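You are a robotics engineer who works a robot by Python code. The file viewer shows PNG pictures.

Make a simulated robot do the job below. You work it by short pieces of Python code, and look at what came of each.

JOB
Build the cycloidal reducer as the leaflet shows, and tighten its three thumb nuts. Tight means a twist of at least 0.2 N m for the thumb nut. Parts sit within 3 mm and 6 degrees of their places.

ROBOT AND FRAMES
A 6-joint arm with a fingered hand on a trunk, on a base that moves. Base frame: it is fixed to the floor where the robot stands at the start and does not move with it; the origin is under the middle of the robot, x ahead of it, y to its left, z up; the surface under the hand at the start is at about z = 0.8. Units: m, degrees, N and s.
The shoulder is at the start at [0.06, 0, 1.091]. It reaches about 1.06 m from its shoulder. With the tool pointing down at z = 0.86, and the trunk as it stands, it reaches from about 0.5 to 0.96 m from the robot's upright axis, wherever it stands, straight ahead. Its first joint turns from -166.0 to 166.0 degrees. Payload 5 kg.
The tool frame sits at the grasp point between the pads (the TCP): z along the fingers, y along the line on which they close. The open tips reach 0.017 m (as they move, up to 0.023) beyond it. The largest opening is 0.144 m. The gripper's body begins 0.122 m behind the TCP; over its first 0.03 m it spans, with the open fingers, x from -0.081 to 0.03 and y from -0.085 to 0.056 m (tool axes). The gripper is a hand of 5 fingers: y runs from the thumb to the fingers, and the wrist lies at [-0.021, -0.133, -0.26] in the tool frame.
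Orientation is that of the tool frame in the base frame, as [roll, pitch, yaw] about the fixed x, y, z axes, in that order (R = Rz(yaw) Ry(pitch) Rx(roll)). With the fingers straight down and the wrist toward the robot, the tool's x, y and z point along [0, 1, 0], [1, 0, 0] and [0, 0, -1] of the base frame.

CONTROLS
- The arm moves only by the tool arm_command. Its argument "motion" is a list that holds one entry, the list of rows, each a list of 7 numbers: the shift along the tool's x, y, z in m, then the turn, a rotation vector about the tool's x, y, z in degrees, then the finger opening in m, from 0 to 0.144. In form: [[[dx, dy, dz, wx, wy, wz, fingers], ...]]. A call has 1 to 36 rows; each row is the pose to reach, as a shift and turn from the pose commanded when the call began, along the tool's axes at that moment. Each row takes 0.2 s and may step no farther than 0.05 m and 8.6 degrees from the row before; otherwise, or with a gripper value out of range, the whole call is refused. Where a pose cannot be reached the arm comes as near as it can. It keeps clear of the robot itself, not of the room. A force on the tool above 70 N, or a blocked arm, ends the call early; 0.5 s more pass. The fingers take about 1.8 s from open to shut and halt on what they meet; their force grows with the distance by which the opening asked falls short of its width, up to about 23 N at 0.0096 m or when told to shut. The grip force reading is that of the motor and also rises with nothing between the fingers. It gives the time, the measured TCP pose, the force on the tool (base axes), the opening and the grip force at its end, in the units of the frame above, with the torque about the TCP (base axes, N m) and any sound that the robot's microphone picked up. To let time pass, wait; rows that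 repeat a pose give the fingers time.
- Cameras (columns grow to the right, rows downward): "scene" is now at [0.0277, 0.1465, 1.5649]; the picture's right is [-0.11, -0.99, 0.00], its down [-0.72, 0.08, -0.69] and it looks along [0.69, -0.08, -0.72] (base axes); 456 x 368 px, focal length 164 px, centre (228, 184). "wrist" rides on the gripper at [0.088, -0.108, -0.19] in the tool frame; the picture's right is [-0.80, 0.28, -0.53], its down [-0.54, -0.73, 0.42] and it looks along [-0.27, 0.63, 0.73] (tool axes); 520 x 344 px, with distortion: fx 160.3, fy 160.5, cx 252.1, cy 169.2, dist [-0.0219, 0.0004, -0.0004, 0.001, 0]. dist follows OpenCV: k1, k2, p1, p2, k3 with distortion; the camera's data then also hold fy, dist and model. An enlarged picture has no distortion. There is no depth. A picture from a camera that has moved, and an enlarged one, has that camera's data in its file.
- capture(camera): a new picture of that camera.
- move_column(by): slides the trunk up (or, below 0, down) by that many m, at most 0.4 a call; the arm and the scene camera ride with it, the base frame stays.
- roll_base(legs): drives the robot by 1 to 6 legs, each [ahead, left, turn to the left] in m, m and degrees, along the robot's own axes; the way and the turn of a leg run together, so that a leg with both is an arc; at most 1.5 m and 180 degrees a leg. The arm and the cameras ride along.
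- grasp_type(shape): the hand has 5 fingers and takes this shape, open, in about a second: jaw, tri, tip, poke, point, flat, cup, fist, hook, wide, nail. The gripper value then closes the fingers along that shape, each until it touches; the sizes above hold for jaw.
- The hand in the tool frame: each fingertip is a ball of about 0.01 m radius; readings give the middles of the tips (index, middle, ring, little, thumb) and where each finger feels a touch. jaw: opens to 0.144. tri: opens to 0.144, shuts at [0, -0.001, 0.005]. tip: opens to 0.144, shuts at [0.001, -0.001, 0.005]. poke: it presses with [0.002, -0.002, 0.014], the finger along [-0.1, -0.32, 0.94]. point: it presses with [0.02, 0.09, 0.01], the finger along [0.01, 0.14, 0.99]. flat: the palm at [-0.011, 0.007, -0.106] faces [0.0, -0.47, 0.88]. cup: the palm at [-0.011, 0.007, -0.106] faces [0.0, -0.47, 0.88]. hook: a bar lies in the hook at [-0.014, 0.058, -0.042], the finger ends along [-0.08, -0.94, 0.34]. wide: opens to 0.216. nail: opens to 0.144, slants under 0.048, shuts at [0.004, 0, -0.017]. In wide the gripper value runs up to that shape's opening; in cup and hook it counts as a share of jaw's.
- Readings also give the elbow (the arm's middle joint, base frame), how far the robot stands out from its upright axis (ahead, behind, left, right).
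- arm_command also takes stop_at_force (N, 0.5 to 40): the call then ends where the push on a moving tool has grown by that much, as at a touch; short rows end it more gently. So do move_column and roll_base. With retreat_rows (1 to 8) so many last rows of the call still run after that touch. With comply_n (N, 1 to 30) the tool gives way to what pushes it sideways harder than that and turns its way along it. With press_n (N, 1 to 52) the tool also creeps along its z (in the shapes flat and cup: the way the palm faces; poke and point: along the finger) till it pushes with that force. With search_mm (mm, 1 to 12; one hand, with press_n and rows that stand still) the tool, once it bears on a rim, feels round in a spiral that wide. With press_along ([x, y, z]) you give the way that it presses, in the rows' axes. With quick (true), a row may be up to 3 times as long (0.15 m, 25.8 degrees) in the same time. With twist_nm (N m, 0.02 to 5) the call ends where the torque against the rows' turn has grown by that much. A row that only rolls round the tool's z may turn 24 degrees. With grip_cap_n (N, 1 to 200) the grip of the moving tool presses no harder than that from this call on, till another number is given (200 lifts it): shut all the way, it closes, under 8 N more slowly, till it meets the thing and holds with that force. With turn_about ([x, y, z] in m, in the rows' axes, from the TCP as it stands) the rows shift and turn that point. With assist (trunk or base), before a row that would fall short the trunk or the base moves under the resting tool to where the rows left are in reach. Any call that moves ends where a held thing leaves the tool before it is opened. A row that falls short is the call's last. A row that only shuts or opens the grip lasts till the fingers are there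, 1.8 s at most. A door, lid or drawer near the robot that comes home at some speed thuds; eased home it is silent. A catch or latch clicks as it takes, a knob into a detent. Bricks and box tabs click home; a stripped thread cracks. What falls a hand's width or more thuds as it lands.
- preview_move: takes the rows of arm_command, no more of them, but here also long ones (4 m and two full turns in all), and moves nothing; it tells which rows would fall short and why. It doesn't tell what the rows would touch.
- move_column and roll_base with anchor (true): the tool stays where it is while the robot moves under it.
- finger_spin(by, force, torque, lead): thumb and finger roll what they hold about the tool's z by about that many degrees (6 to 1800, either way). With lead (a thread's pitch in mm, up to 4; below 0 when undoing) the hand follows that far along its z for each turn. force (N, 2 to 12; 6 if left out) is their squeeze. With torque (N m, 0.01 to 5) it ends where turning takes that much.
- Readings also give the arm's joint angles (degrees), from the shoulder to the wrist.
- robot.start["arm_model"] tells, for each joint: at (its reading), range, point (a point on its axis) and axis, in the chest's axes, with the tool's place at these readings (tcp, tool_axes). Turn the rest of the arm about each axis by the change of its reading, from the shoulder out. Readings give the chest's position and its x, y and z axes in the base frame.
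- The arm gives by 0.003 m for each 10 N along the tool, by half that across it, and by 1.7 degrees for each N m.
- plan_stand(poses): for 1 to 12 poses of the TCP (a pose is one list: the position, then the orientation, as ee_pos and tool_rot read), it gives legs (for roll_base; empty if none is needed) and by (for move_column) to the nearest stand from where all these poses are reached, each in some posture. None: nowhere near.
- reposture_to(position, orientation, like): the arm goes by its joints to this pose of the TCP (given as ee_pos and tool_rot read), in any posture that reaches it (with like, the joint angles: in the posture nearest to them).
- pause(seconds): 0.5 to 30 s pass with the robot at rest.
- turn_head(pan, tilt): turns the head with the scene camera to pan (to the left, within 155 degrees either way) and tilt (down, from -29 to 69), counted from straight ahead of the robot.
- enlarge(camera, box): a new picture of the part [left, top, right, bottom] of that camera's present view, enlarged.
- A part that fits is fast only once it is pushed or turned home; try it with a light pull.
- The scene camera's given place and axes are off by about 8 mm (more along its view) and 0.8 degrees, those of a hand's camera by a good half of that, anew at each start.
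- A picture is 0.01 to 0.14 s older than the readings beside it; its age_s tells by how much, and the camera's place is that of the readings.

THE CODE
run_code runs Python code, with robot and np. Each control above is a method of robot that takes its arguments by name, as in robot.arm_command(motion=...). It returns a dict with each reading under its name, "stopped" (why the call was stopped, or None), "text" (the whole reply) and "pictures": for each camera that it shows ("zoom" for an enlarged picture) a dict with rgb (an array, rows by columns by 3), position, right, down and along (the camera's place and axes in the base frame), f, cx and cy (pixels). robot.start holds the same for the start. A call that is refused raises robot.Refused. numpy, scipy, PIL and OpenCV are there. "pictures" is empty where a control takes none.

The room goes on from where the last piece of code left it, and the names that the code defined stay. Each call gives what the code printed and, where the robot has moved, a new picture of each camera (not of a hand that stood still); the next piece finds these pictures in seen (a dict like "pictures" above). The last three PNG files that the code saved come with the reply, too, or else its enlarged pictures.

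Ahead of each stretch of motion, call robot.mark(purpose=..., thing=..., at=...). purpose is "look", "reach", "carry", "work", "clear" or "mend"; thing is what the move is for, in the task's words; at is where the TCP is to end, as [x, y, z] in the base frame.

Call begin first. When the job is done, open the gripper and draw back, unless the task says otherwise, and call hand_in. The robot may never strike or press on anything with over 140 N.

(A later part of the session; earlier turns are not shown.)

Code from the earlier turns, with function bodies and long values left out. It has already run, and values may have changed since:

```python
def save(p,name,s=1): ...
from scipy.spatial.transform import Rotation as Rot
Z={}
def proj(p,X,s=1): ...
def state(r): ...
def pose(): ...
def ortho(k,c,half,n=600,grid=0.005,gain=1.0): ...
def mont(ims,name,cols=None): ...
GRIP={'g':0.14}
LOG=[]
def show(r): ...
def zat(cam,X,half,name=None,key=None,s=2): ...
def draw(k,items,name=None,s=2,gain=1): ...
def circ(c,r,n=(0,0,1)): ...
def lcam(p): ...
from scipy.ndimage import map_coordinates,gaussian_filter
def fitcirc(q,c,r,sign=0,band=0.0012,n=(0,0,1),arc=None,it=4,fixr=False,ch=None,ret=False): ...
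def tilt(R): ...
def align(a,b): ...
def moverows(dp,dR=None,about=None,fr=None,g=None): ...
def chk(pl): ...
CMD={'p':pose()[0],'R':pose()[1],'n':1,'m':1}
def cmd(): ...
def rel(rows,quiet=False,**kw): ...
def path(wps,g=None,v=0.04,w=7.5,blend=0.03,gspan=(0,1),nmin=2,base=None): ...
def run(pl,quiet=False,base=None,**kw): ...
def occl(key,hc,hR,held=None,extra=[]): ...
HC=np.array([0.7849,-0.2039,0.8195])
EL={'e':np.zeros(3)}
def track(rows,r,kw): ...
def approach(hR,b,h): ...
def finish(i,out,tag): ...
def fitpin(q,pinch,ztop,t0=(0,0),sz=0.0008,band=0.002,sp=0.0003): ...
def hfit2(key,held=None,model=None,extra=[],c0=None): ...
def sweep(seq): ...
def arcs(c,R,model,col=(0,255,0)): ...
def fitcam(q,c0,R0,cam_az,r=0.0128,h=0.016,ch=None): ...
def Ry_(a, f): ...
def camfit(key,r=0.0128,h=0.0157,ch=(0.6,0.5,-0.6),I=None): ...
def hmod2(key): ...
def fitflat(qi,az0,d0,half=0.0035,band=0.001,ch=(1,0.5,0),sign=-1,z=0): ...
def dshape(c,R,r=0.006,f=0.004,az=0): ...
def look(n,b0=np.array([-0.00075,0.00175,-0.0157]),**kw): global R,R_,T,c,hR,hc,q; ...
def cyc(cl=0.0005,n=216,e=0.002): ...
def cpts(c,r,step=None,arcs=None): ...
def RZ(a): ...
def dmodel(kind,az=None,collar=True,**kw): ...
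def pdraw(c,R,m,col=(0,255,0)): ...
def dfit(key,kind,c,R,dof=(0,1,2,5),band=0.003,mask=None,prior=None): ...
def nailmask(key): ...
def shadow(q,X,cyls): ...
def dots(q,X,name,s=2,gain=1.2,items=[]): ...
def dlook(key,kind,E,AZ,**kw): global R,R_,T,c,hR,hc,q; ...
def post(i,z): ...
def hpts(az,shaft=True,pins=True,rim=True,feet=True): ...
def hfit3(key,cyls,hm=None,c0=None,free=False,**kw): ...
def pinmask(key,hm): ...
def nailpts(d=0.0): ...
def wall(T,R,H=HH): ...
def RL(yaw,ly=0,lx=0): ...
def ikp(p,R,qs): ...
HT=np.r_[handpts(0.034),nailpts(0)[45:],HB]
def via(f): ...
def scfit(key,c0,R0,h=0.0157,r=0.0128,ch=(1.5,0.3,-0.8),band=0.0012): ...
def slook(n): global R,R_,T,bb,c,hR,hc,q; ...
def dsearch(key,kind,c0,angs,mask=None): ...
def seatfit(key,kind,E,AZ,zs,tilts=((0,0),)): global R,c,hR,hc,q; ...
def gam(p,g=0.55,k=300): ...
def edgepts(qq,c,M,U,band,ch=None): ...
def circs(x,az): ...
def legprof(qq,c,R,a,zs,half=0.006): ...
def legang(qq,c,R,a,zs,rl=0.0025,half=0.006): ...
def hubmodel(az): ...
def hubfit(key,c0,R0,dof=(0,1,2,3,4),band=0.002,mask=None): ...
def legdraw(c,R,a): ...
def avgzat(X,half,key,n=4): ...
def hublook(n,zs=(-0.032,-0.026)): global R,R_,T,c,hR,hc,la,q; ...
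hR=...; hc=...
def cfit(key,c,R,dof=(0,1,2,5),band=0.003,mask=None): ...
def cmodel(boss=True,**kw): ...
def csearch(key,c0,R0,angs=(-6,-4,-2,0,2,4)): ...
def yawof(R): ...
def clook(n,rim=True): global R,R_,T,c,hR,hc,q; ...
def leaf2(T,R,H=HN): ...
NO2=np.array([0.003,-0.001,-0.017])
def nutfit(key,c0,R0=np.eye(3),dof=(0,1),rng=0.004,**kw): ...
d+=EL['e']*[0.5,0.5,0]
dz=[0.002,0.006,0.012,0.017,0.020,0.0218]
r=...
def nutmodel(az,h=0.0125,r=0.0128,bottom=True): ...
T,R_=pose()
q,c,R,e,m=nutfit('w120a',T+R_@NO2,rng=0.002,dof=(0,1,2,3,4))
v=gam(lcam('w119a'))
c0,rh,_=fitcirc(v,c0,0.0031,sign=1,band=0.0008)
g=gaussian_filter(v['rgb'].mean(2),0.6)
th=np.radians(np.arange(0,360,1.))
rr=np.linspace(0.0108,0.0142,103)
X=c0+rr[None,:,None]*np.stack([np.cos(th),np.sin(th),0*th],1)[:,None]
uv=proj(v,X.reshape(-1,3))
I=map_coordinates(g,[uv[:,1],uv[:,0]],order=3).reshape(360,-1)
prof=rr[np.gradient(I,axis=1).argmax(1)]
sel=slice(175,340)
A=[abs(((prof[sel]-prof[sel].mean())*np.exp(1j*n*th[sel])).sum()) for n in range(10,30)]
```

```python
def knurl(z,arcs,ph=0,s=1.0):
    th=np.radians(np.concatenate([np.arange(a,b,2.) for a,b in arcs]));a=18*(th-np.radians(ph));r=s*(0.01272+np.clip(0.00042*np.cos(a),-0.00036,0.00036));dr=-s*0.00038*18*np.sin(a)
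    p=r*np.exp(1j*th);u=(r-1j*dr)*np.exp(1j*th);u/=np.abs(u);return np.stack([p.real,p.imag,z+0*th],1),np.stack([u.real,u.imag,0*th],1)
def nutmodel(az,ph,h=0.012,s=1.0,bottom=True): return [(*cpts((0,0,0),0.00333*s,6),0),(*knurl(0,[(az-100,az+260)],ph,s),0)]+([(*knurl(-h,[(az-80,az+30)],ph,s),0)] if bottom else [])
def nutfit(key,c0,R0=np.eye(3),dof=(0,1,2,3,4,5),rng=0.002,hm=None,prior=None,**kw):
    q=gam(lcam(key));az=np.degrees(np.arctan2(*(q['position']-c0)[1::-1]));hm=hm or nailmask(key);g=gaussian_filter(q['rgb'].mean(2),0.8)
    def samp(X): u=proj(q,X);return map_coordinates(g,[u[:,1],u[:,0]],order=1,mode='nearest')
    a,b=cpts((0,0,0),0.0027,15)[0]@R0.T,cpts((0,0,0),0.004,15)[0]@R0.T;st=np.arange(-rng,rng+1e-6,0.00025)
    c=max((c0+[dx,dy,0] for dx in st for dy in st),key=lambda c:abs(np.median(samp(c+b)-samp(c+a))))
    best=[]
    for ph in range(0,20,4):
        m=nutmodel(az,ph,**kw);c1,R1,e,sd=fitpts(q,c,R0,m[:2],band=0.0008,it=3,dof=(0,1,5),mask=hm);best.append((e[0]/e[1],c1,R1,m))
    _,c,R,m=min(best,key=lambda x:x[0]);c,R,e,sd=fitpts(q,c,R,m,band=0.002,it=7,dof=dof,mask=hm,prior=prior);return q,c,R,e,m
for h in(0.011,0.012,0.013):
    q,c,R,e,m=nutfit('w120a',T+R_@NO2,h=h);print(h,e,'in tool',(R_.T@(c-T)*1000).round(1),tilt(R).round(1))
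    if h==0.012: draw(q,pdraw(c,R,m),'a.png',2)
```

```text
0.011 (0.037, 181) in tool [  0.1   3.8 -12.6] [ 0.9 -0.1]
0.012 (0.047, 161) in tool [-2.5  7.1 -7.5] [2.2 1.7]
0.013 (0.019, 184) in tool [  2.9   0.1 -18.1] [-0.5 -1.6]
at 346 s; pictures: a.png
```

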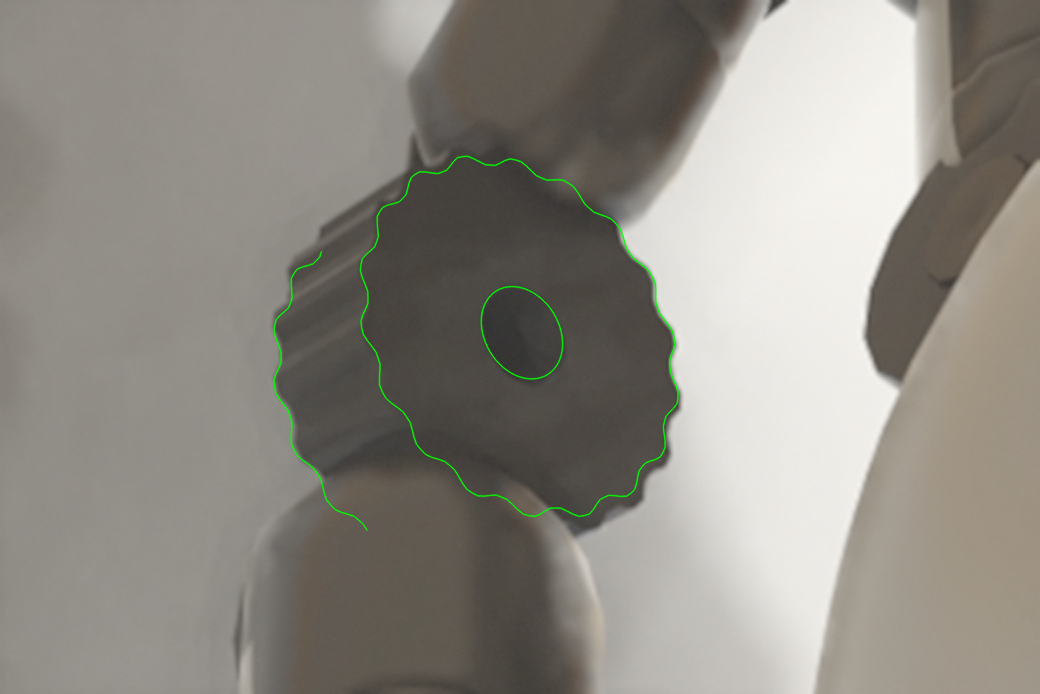

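```python
q,c,R,e,m=nutfit('w120a',T+R_@NO2,h=0.013);az=76
c1,R1,e1,sd=fitpts(q,c,R,m[:2],band=0.0006,it=5,mask=nailmask('w120a'));print(e1,(R_.T@(c1-T)*1000).round(1),tilt(R1).round(1))
g=gaussian_filter(q['rgb'].mean(2),0.6);M,U,_=m[2];M=M*[1,1,0]
def samp(X): u=proj(q,X);return map_coordinates(g,[u[:,1],u[:,0]],order=1,mode='nearest')
hs=np.arange(0.009,0.015,0.0002);sc=[np.median(samp(c1+(M+0.0002*U-[0,0,h])@R1.T)-samp(c1+(M-0.0002*U-[0,0,h])@R1.T)) for h in hs];hbest=hs[np.argmax(sc)];print(hbest,np.round(sc))
draw(q,pdraw(c1,R1,m[:2]+[(M-[0,0,hbest],U,0)]),'a.png',2);
for k in('w118a','w119a'):
    qq,cc,RR,ee,mm=nutfit(k,np.array([0.8995,0.2132,0.8165]),dof=(0,1,2,5),rng=0.003,bottom=False);print(k,cc,ee)
```

```text
(0.016, 159) [  2.9   0.1 -18.2] [-0.6 -1.6]
0.010000000000000002 [ 0.  1.  9. 23. 35. 37. 27. 14.  4.  1.  1.  0.  0.  0.  0.  0.  0.  0.  0.  1.  1.  1.  0.  1.  1.  1.  0.  0.  0.  0.]
w118a [0.9002 0.2136 0.8173] (0.017, 137)
w119a [0.8984 0.2135 0.8168] (0.012, 155)
at 346 s; pictures: a.png
```

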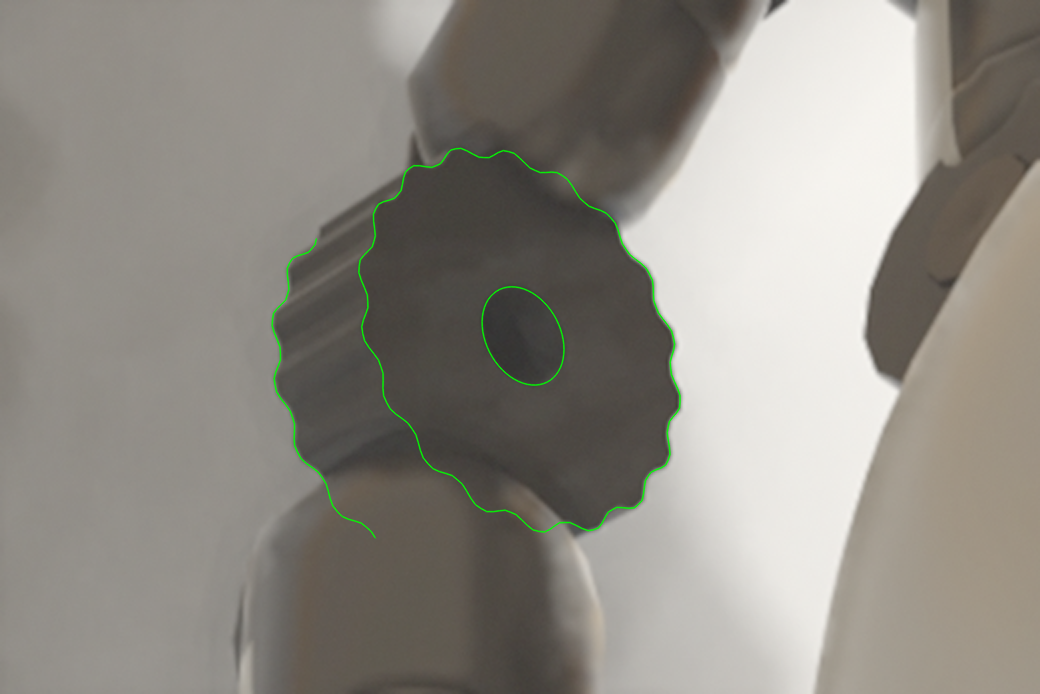

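```python
def nutmodel(az,ph,h=0.010,s=1.0,bottom=True): return [(*cpts((0,0,0),0.00333*s,6),0),(*knurl(0,[(az-100,az+260)],ph,s),0)]+([(*knurl(-h,[(az-80,az+30)],ph,s),0)] if bottom else [])
q,c,R,e,m=nutfit('w120a',T+R_@NO2);print(e,(R_.T@(c-T)*1000).round(1),tilt(R).round(1))
NI=dict(c=np.array([0.0033,-0.0005,-0.0188]),R=R_.T@align([0,0,1],R[:,2]))
Rt=align(R[:,2],[0,0,1])@R_;Tt=HC+[0.0004,-0.0005,0]+post(0,0.0543+0.005+0.012)-Rt@NI['c'];print(Tt,Rot.from_matrix(Rt).as_euler('xyz',degrees=True))
p0,Rc0=cmd()
pl=path([(np.array([0.885,0.15,0.875]),Rc0),(np.array([Tt[0]+0.002,Tt[1]+0.012,0.892]),Rt),(Tt,Rt)],v=0.035,blend=0.015);chk(pl);print(min(wall(p,R2,HT) for p,R2,g in pl),[tuple(map(float,p.round(3))) for p,R2,g in pl[-4:]])
robot.mark(purpose='carry',thing='thumb nut',at=[float(a) for a in Tt-[0,0,0.006]])
r=run(pl)
T,R_=pose();avgzat(T+[0,0,-0.0],28,'w121b',3);avgzat(HC+0.4*post(0,0)+[0,0,0.04],80,'w121a',2);save(Z['w121a'],'a.png',2);save(gam(Z['w121b']),'b.png',2)
```

```text
(0.015, 198) [  2.6   0.4 -17.6] [-0.3 -1.5]
[ 0.845  -0.1781  0.8721] [176.1097   1.0412  25.0881]
n 14 end [ 11.  28.  85. -60.  59.  62.   0.] j4max 85.0 j6min 59.0 step 4.0 leaflet 77
36 [(0.853, -0.114, 0.889), (0.849, -0.147, 0.891), (0.846, -0.172, 0.882), (0.845, -0.178, 0.872)]
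   landed off by [ 0.6  0.4 -0.7] [0.1  0.   0.01]
t: 350.1 | ee_pos: [0.8456, -0.1777, 0.8714] | tool_rot: [176.2, 1.0, 25.1] | contact_force: [-0.5, -0.2, 0.4] | moment: [-0.01, -0.02, 0.02] | opening: 0.019 | grasp_force: 7.6 | touch: [[0.0038, 0.0108, -0.016], -, -, -, [0.0042, -0.0133, -0.0185]] | joint angles: [10.6, 28.0, 0.0, 84.6, -59.9, 59.2, 61.9] | joints allow a turn about the tool's z of: [60.0, -40.0]
   index [ 0.0037  0.0193 -0.0158] thumb [ 0.003  -0.0229 -0.0186] mid [ 0.0034 -0.0018 -0.0172]
at 350 s; pictures: scene, wrist, a.png, b.png
```

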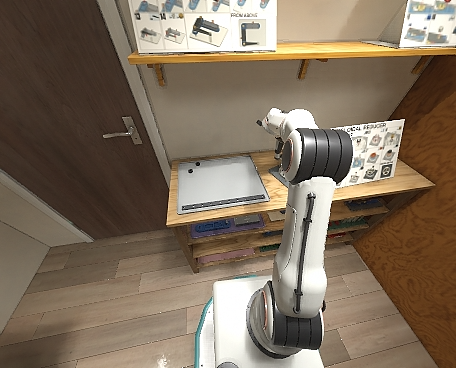

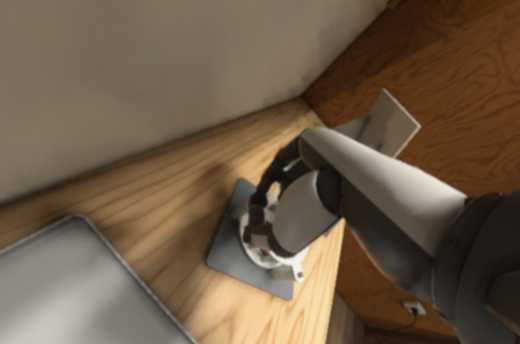

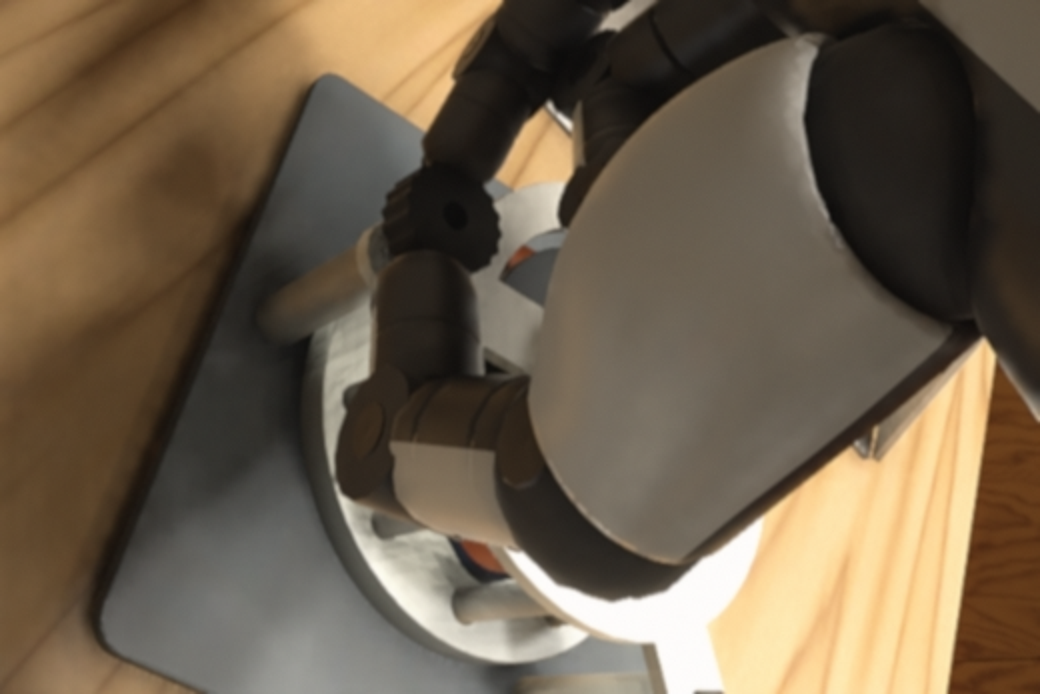

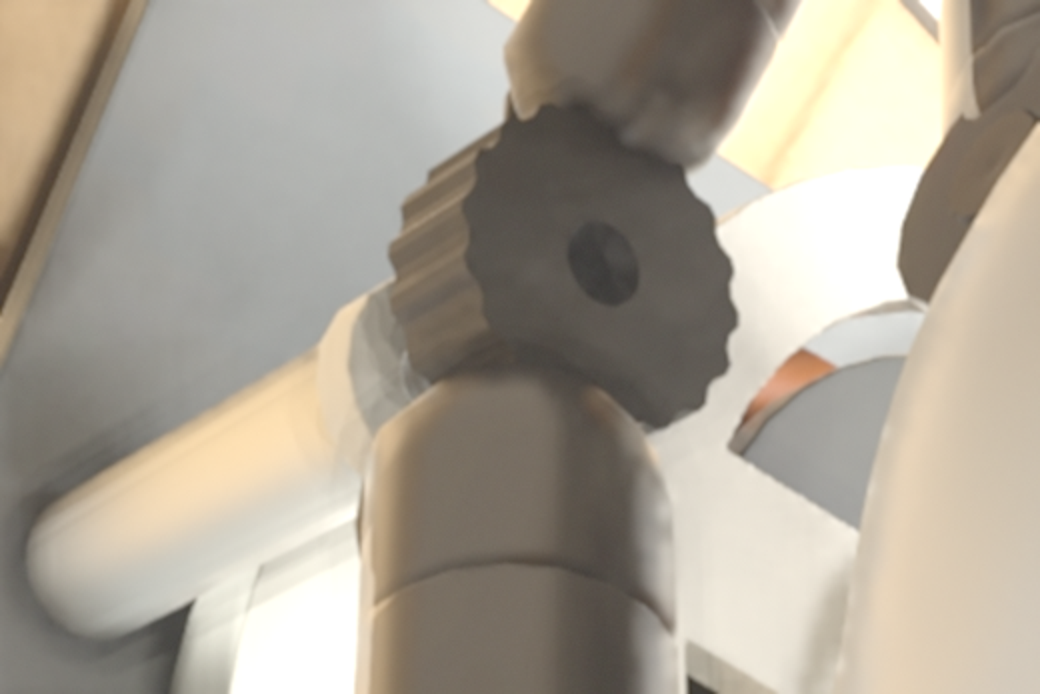

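```python
def asmmodel():
    m=[(M+[0,0,0.046],U@np.eye(3),s) for M,U,s in [(M@RZ(25.35).T,U@RZ(25.35).T,s) for M,U,s in cmodel()]]
    return m+[(*cpts((0,0,0),0.058,2),0)]
def asmfit(keys,nuts=[],c0=None):
    """fit the assembly in several zooms of one view"""
    q=lcam(keys[0]);c=HC+[0.0004,-0.0005,0] if c0 is None else c0;R=np.eye(3);hm=nailmask(keys[0]);m=asmmodel()
    def mk(u0,X):
        ok=hm(u0,X)&shadow(q,X,[(c,0.0225,c[2]+0.047,c[2]+0.0552)]+[(n,0.0138,n[2]-0.0125,n[2]+0.0005) for n in nuts]+[(c+post(i,0),0.0036,c[2]+0.047,c[2]+0.054) for i in range(3)])
        low=X[:,2]<c[2]+0.02
        return ok&(~low|shadow(q,X,[(c+post(i,0),0.0078,c[2],c[2]+0.041) for i in range(3)]+[(c,0.056,c[2]+0.004,c[2]+0.047)]+[(c+post(i,0),0.0098,c[2]+0.041,c[2]+0.047) for i in range(3)]))
    best=[]
    for dx in(-0.0015,0,0.0015):
        for dy in(-0.0015,0,0.0015):
            c1,R1,e,sd=fitpts(q,c+[dx,dy,0],R,m,band=0.001,it=3,dof=(0,1),mask=mk);best.append((e[0]/e[1],c1))
    c1,R,e,sd=fitpts(q,min(best,key=lambda x:x[0])[1],R,m,band=0.0008,it=6,dof=(0,1,2,5),mask=mk)
    print('assembly',c1,yawof(R),e,(sd[:3]*1000).round(2));X=c1+np.concatenate([a[0] for a in m])@R.T;return c1,R,X[mk(None,X)]
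def nlook(n,i,others=[],new=True,c0=None):
    global q,c,R,hc,hR,T,R_,stud
    T,R_=pose()
    if new: avgzat(T,28,n+'b',3);avgzat(HC+0.3*post(i,0)+[0,0,0.04],95,n+'a',2)
    q,c,R,e,m=nutfit(n+'b',T+R_@NI['c'] if c0 is None else c0,align([0,0,1],(R_@NI['R'])[:,2]))
    hc,hR,X=asmfit([n+'a'],[c]+others);stud=hc+hR@post(i,0.0543);dots(lcam(n+'a'),X,'a.png')
    print('nut in tool',(R_.T@(c-T)*1000).round(1),'tilt',tilt(R).round(1),e,'bottom from the stud tip',((c+R@[0,0,-0.012]-stud)*1000).round(2))
    draw(q,pdraw(c,R,m)+[(circ(stud,0.002),(255,0,0)),(circ(stud-[0,0,0.0083],0.009),(255,0,0)),(circ(stud-[0,0,0.0123],0.009),(255,0,0)),(circ(stud-[0,0,0.069],0.007),(255,0,0))],'b.png',2)
avgzat(HC+0.3*post(0,0)+[0,0,0.04],95,'w121a',2);nlook('w121',0,new=False)
```

```text
assembly [ 0.7849 -0.203   0.8215] 0.01 (0.102, 170) [0.11 0.13 0.2 ]
nut in tool [  2.7   0.4 -17.9] tilt [0. 0.] (0.019, 198) bottom from the stud tip [ 0.88 -2.22  1.42]
at 350 s; pictures: a.png, b.png
```

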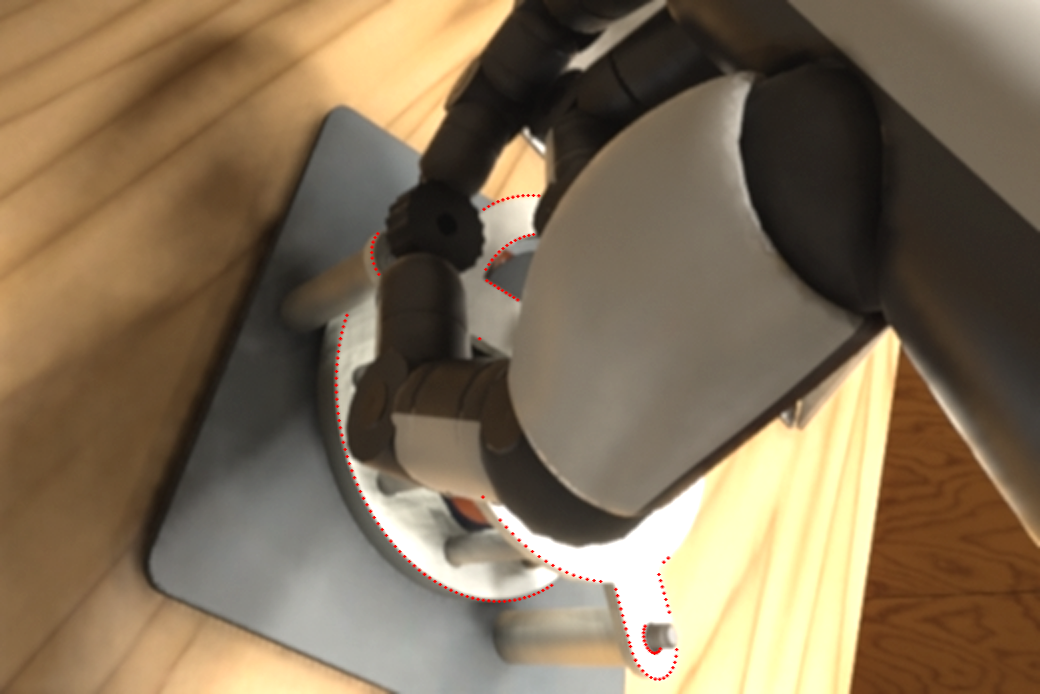

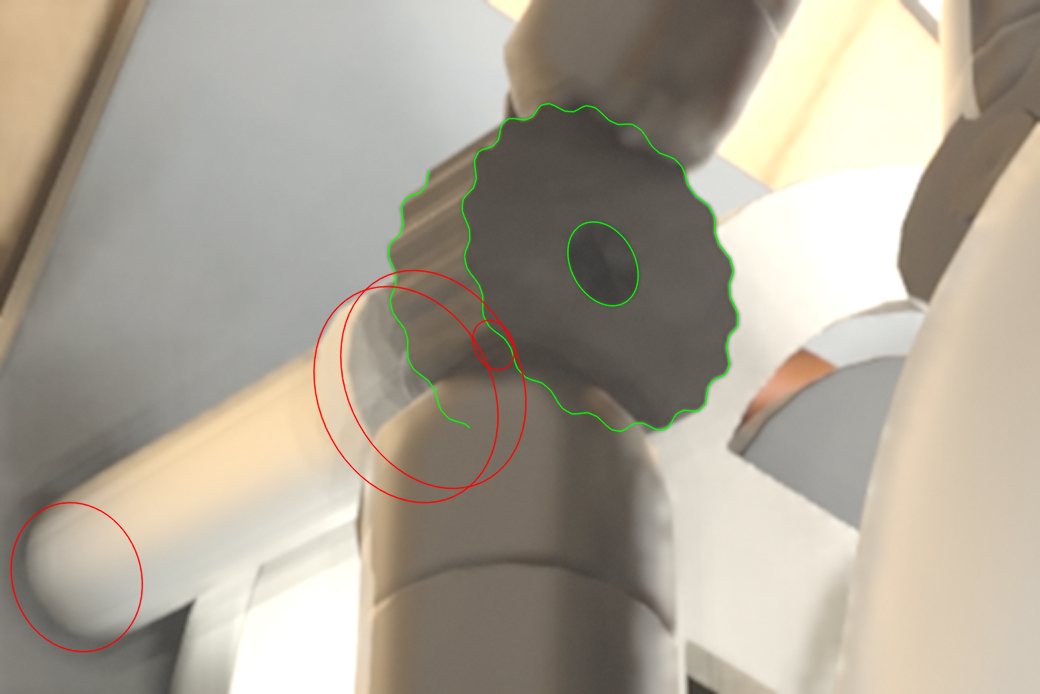

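```python
def tabfit(key,i,c0,nut,z=0.8192):
    q=gam(lcam(key),0.8,260);hm=nailmask(key);c=np.r_[c0[:2],z];p=post(i,0);v=q['position']-c-p;az=np.degrees(np.arctan2(v[1],v[0]));a=25.35+120*i
    m=[x for x in asmmodel()[:-1]]+[(*cpts(p+[0,0,0.046],0.0089,4,[(a-90,a+90)]),0),(*cpts(p+[0,0,0.042],0.0089,4,[(max(a-90,az-80) if abs((az-a+180)%360-180)<170 else a,min(a+90,a+((az-a+180)%360-180)+80))]),0)] 
    def mk(u0,X): return hm(u0,X)&shadow(q,X,[(nut,0.0138,nut[2]-0.0125,nut[2]+0.0005),(c,0.0225,c[2]+0.047,c[2]+0.0552)])
    best=[]
    for dx in(-0.001,0,0.001):
        for dy in(-0.001,0,0.001):
            c1,R1,e,sd=fitpts(q,c+[dx,dy,0],np.eye(3),m,band=0.0008,it=4,dof=(0,1),mask=mk);best.append((e[0]/e[1],c1,e))
    _,c1,e=min(best,key=lambda x:x[0]);X=c1+np.concatenate([x[0] for x in m]);dots(q,X[mk(None,X)],'b.png',gain=1);return c1,e
h2,e=tabfit('w121b',0,np.array([0.7843,-0.2046]),c);print(h2,e,((c+R@[0,0,-0.012]-h2-post(0,0.0543))*1000).round(2))
```

```text
[ 0.784  -0.2052  0.8192] (0.033, 63) [ 1.73 -0.05  3.72]
at 350 s; pictures: b.png
```

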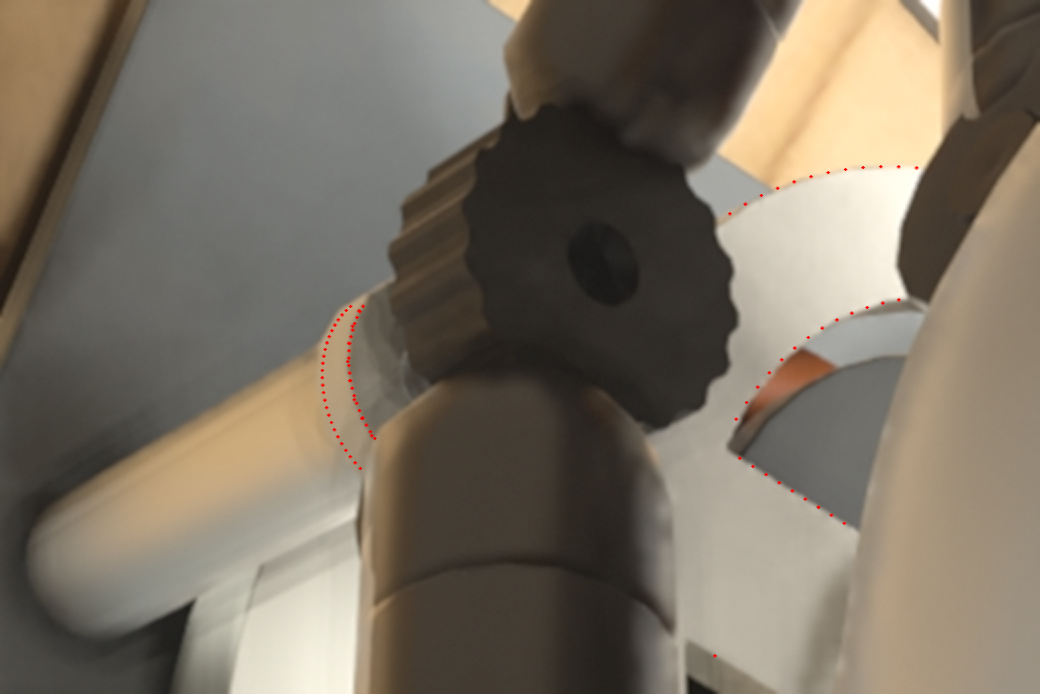

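```python
d=np.array([-0.0014,-0.0001,0]);dz=[0.0005,0.002,0.0035,0.005,0.0065,0.008]
robot.mark(purpose='work',thing='thumb nut',at=[0.8442,-0.178,0.859])
r=run(moverows([d*min(1,(i+1)/1.5)-[0,0,z] for i,z in enumerate(dz)]),stop_at_force=1.8)
def nlook2(n,i,c0=None,z=0.8192):
    global q,c,R,T,R_,h2
    T,R_=pose();avgzat(T,28,n+'b',3)
    q,c,R,e,m=nutfit(n+'b',T+R_@NI['c'] if c0 is None else c0,align([0,0,1],(R_@NI['R'])[:,2]))
    h2,e2=tabfit(n+'b',i,h2,c,z);print('nut in tool',(R_.T@(c-T)*1000).round(1),'tilt',tilt(R).round(1),e,'| housing',h2,e2,'bottom from the stud tip',((c+R@[0,0,-0.012]-h2-post(i,0.0543))*1000).round(2))
    draw(q,pdraw(c,R,m),'a.png',2)
nlook2('w122',0)
```

```text
t: 351.8 | ee_pos: [0.8437, -0.179, 0.8657] | tool_rot: [176.3, 1.0, 25.1] | contact_force: [1.3, -0.3, -0.6] | moment: [0.04, 0.02, 0.0] | opening: 0.0183 | grasp_force: 8.4 | touch: [[0.0042, 0.0109, -0.0159], -, -, -, [0.0041, -0.0149, -0.0165]] | joint angles: [10.7, 28.1, 0.0, 85.2, -60.0, 58.7, 62.5] | joints allow a turn about the tool's z of: [70.0, -40.0] | stopped in row 6: the force on the tool changed by as much as was asked; the commanded pose now lies on the row's line, as far along as the tool got
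   index [ 0.0036  0.0179 -0.0157] thumb [ 0.0037 -0.0228 -0.0186] mid [ 0.0037 -0.0025 -0.0171]
nut in tool [  3.    0.1 -17.1] tilt [-0.2  0. ] (0.019, 193) | housing [ 0.7838 -0.205   0.8192] (0.035, 49) bottom from the stud tip [ 0.27 -1.17 -2.75]
at 352 s; pictures: scene, wrist, b.png, a.png
```

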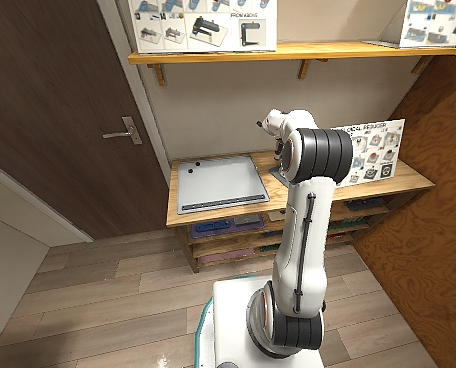

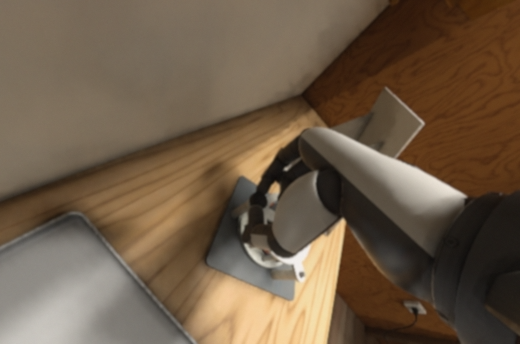

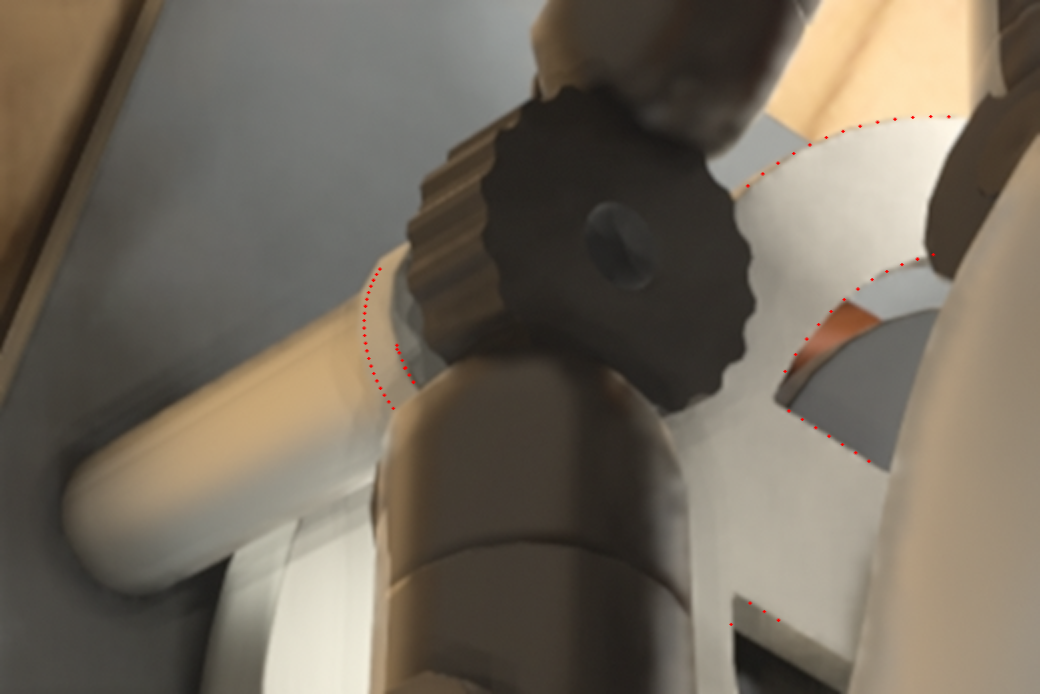

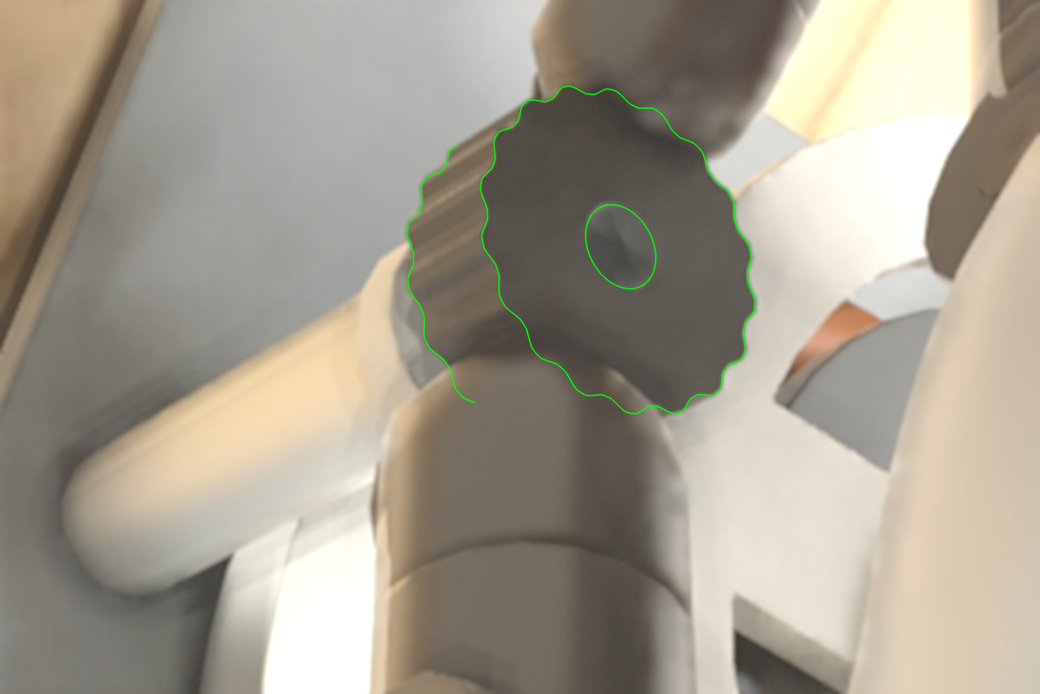

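```python
r=rel([[0.0003,-0.0002,0,0,0,0,0.0]]*2,press_n=2)
zA0=r['ee_pos'][2]
r=state(robot.finger_spin(by=360,force=5,torque=0.3,lead=1.0));print(r['text'])
nlook2('w123',0)
```

```text
t: 352.6 | ee_pos: [0.8451, -0.1791, 0.8659] | tool_rot: [176.3, 0.9, 25.1] | contact_force: [0.1, -0.6, 3.1] | moment: [0.07, 0.02, -0.05] | opening: 0.0185 | grasp_force: 7.9 | touch: [[0.0043, 0.0113, -0.0162], -, -, -, [0.0038, -0.0144, -0.0171]] | joint angles: [10.7, 28.1, 0.0, 85.3, -60.1, 58.4, 62.8] | joints allow a turn about the tool's z of: [70.0, -40.0]
   index [ 0.0036  0.0179 -0.0157] thumb [ 0.0037 -0.0228 -0.0186] mid [ 0.0037 -0.0025 -0.0171]
t: 375.0
ee_pos: [0.8441, -0.1781, 0.8635]
tool_rot: [176.2, 1.0, 25.1]
contact_force: [1.2, 0.4, 0.0]
moment: [0.02, 0.0, -0.02]
opening: 0.0251
grasp_force: 0.1
shape: nail
fingertips: [[0.0089, 0.0234, -0.0143], [-0.0118, -0.0037, -0.073], [-0.0347, -0.0079, -0.0836], [-0.0511, -0.0098, -0.0919], [-0.0028, -0.0257, -0.0182]]
joint angles: [10.7, 28.2, 0.0, 85.5, -60.2, 58.3, 63.1]
elbow: [0.3806, 0.0223, 1.2447]
trunk travel left (down, up): [-0.36, 0.23]
robot x, y, heading: [0.1216, 0.0624, 0.0]
stands out: [0.781, 0.319, 0.319, 0.319]
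chest position: [0.1227, 0.06, 0.9499]
chest axes: [[1.0, 0.0, -0.0014], [0.0, 1.0, 0.0], [0.0014, 0.0, 1.0]]
head pan, tilt: [-6.6, 46.2]
fingers rolled: 359.0
strokes: 11
nut in tool [  2.9   0.5 -18.6] tilt [ 0.1 -0.3] (0.019, 261) | housing [ 0.784  -0.2051  0.8192] (0.022, 42) bottom from the stud tip [ 0.48 -0.42 -3.48]
at 375 s; pictures: scene, wrist, b.png, a.png
```

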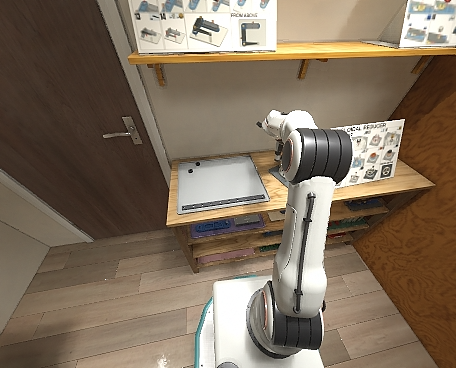

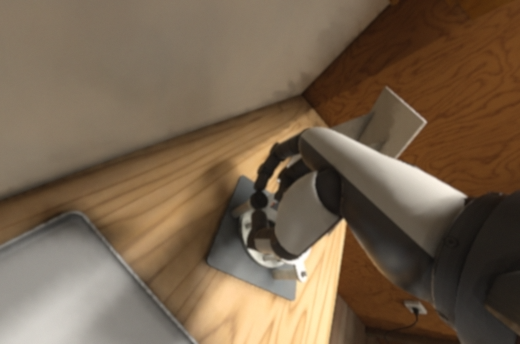

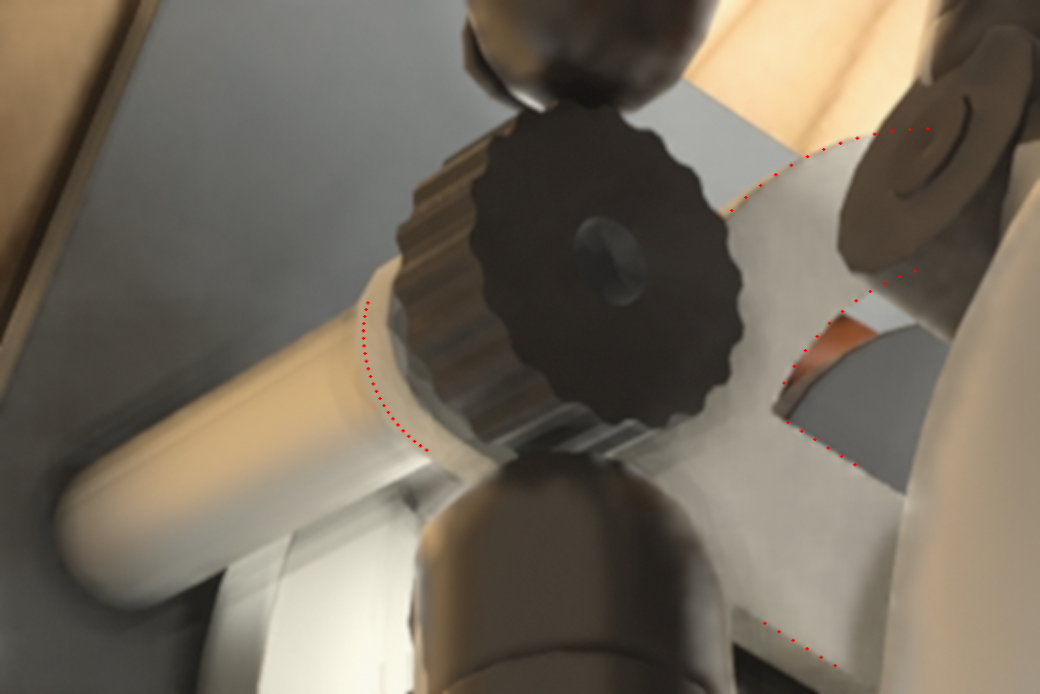

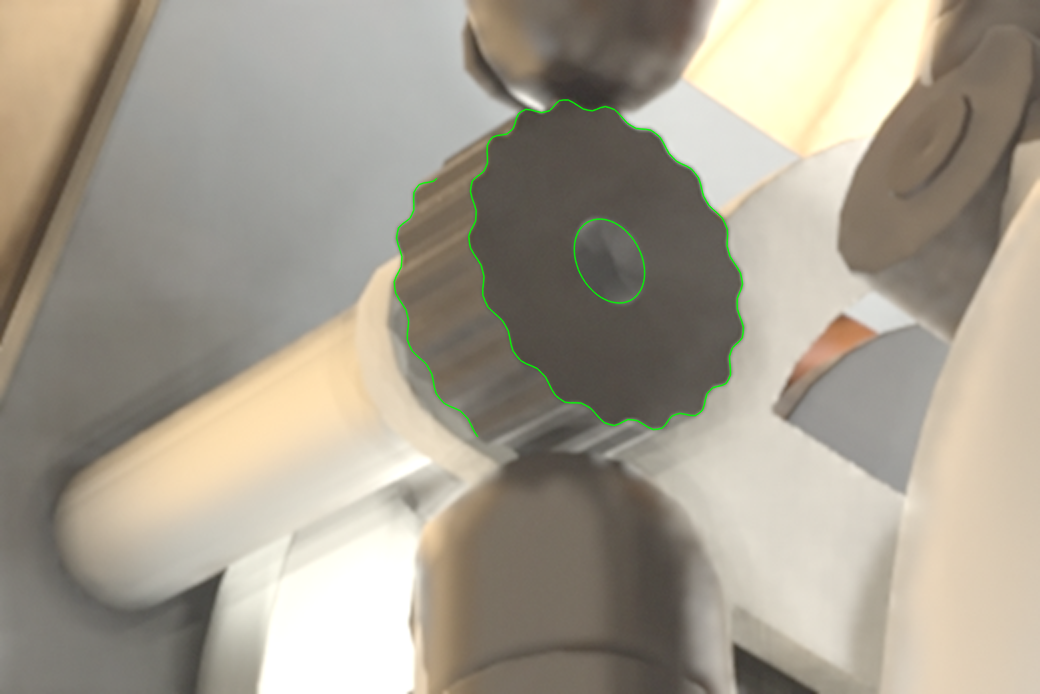

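```python
def spin(by=1800,force=6,torque=0.3):
    r=state(robot.finger_spin(by=by,force=force,torque=torque,lead=1.0));LOG.append(r['text']);GRIP['g']=r['opening'];CMD['p'],CMD['R']=pose();EL['e']=np.zeros(3);show(r);return r
r=spin()
nlook2('w124',0)
```

```text
t: 445.4 | ee_pos: [0.8478, -0.1769, 0.8579] | tool_rot: [176.7, -2.5, -24.7] | contact_force: [-0.7, -1.1, 0.2] | mean force: [1.19, -0.57, 0.2] | moment: [-0.02, 0.03, 0.01] | opening: 0.029 | grasp_force: 0.1 | joint angles: [7.3, 49.0, 0.0, 52.2, -74.4, 110.1, 76.6] | fingers rolled: 927.0 | strokes: 23
   index [ 0.0034  0.0231 -0.0165] thumb [ 0.0029 -0.0267 -0.0184] mid [ 0.0032 -0.0018 -0.0175]
nut in tool [ -0.1   2.8 -11.1] tilt [-6.3 -2.8] (0.06, 181) | housing [ 0.7831 -0.206   0.8192] (0.025, 17) bottom from the stud tip [  2.34  -1.56 -16.33]
at 445 s; pictures: scene, wrist, b.png, a.png
```

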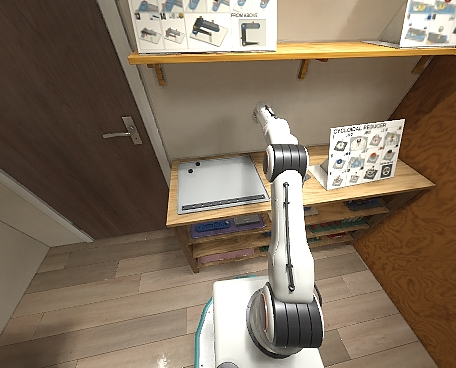

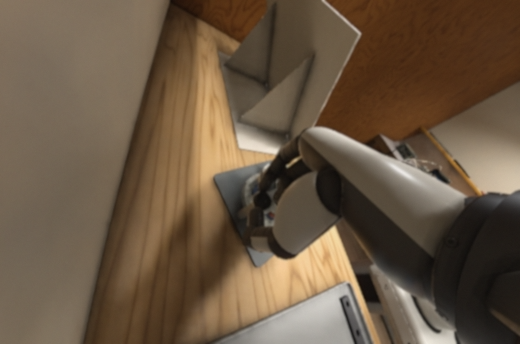

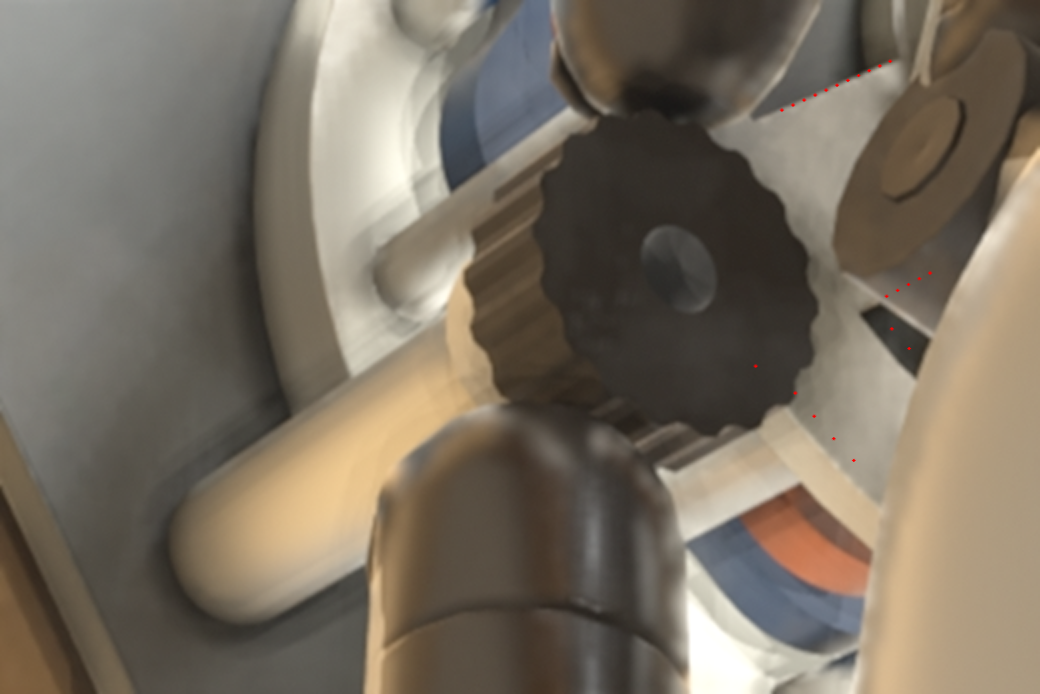

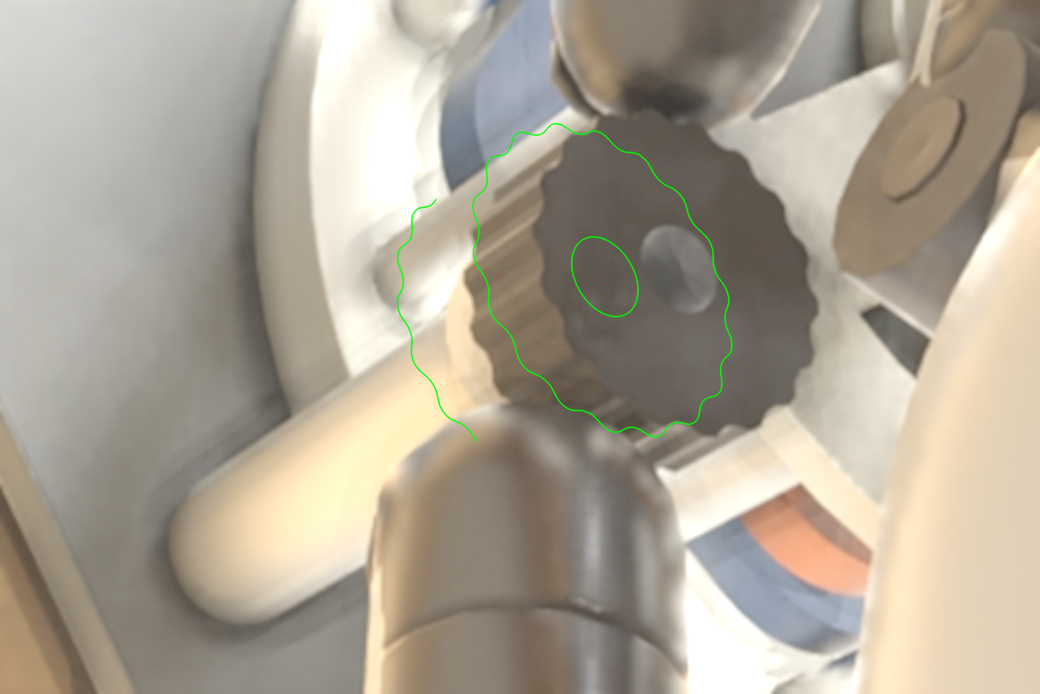

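```python
print(r['text']);print({k:v for k,v in r.items() if k not in('text','pictures') and k not in('fingertips','joint angles','chest axes')})
q,c,R,e,m=nutfit('w124b',T+R_@[0.0,-0.001,-0.021],np.eye(3),rng=0.004);print('nut in tool',(R_.T@(c-T)*1000).round(1),c,tilt(R).round(1),e);draw(q,pdraw(c,R,m),'c.png',2)
avgzat(HC+0.3*post(0,0)+[0,0,0.03],85,'w124a',2);hc,hR,X=asmfit(['w124a'],[c]);dots(lcam('w124a'),X,'a.png');print(((c-hc-hR@post(0,0))*1000).round(2))
```

```text
t: 445.4
ee_pos: [0.8478, -0.1769, 0.8579]
tool_rot: [176.7, -2.5, -24.7]
contact_force: [-0.7, -1.1, 0.2]
mean force: [1.19, -0.57, 0.2]
moment: [-0.02, 0.03, 0.01]
opening: 0.029
grasp_force: 0.1
shape: nail
fingertips: [[0.0034, 0.0231, -0.0165], [-0.012, -0.0063, -0.0711], [-0.0349, -0.0094, -0.083], [-0.0524, -0.0104, -0.0909], [0.0029, -0.0267, -0.0184]]
joint angles: [7.3, 49.0, 0.0, 52.2, -74.4, 110.1, 76.6]
elbow: [0.4716, 0.0204, 1.1533]
trunk travel left (down, up): [-0.36, 0.23]
robot x, y, heading: [0.1216, 0.0624, 0.0]
stands out: [0.874, 0.319, 0.319, 0.319]
chest position: [0.123, 0.06, 0.9499]
chest axes: [[1.0, 0.0, -0.0017], [0.0, 1.0, 0.0], [0.0017, 0.0, 1.0]]
head pan, tilt: [-6.6, 46.2]
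fingers rolled: 927.0
strokes: 23
{'stopped': None, 't': 445.4, 'ee_pos': [0.8478, -0.1769, 0.8579], 'tool_rot': [176.7, -2.5, -24.7], 'contact_force': [-0.7, -1.1, 0.2], 'mean force': [1.19, -0.57, 0.2], 'moment': [-0.02, 0.03, 0.01], 'opening': 0.029, 'grasp_force': 0.1, 'shape': 'nail', 'elbow': [0.4716, 0.0204, 1.1533], 'trunk travel left (down, up)': [-0.36, 0.23], 'robot x, y, heading': [0.1216, 0.0624, 0.0], 'stands out': [0.874, 0.319, 0.319, 0.319], 'chest position': [0.123, 0.06, 0.9499], 'head pan, tilt': [-6.6, 46.2], 'fingers rolled': 927.0, 'strokes': 23}
nut in tool [ -1.3   1.1 -20.1] [ 0.8458 -0.176   0.878 ] [-0.  -0.4] (0.019, 240)
assembly [ 0.7848 -0.2051  0.8183] -0.4 (0.069, 81) [0.53 0.5  0.88]
[-1.46  0.02 59.68]
at 445 s; pictures: c.png, a.png
```

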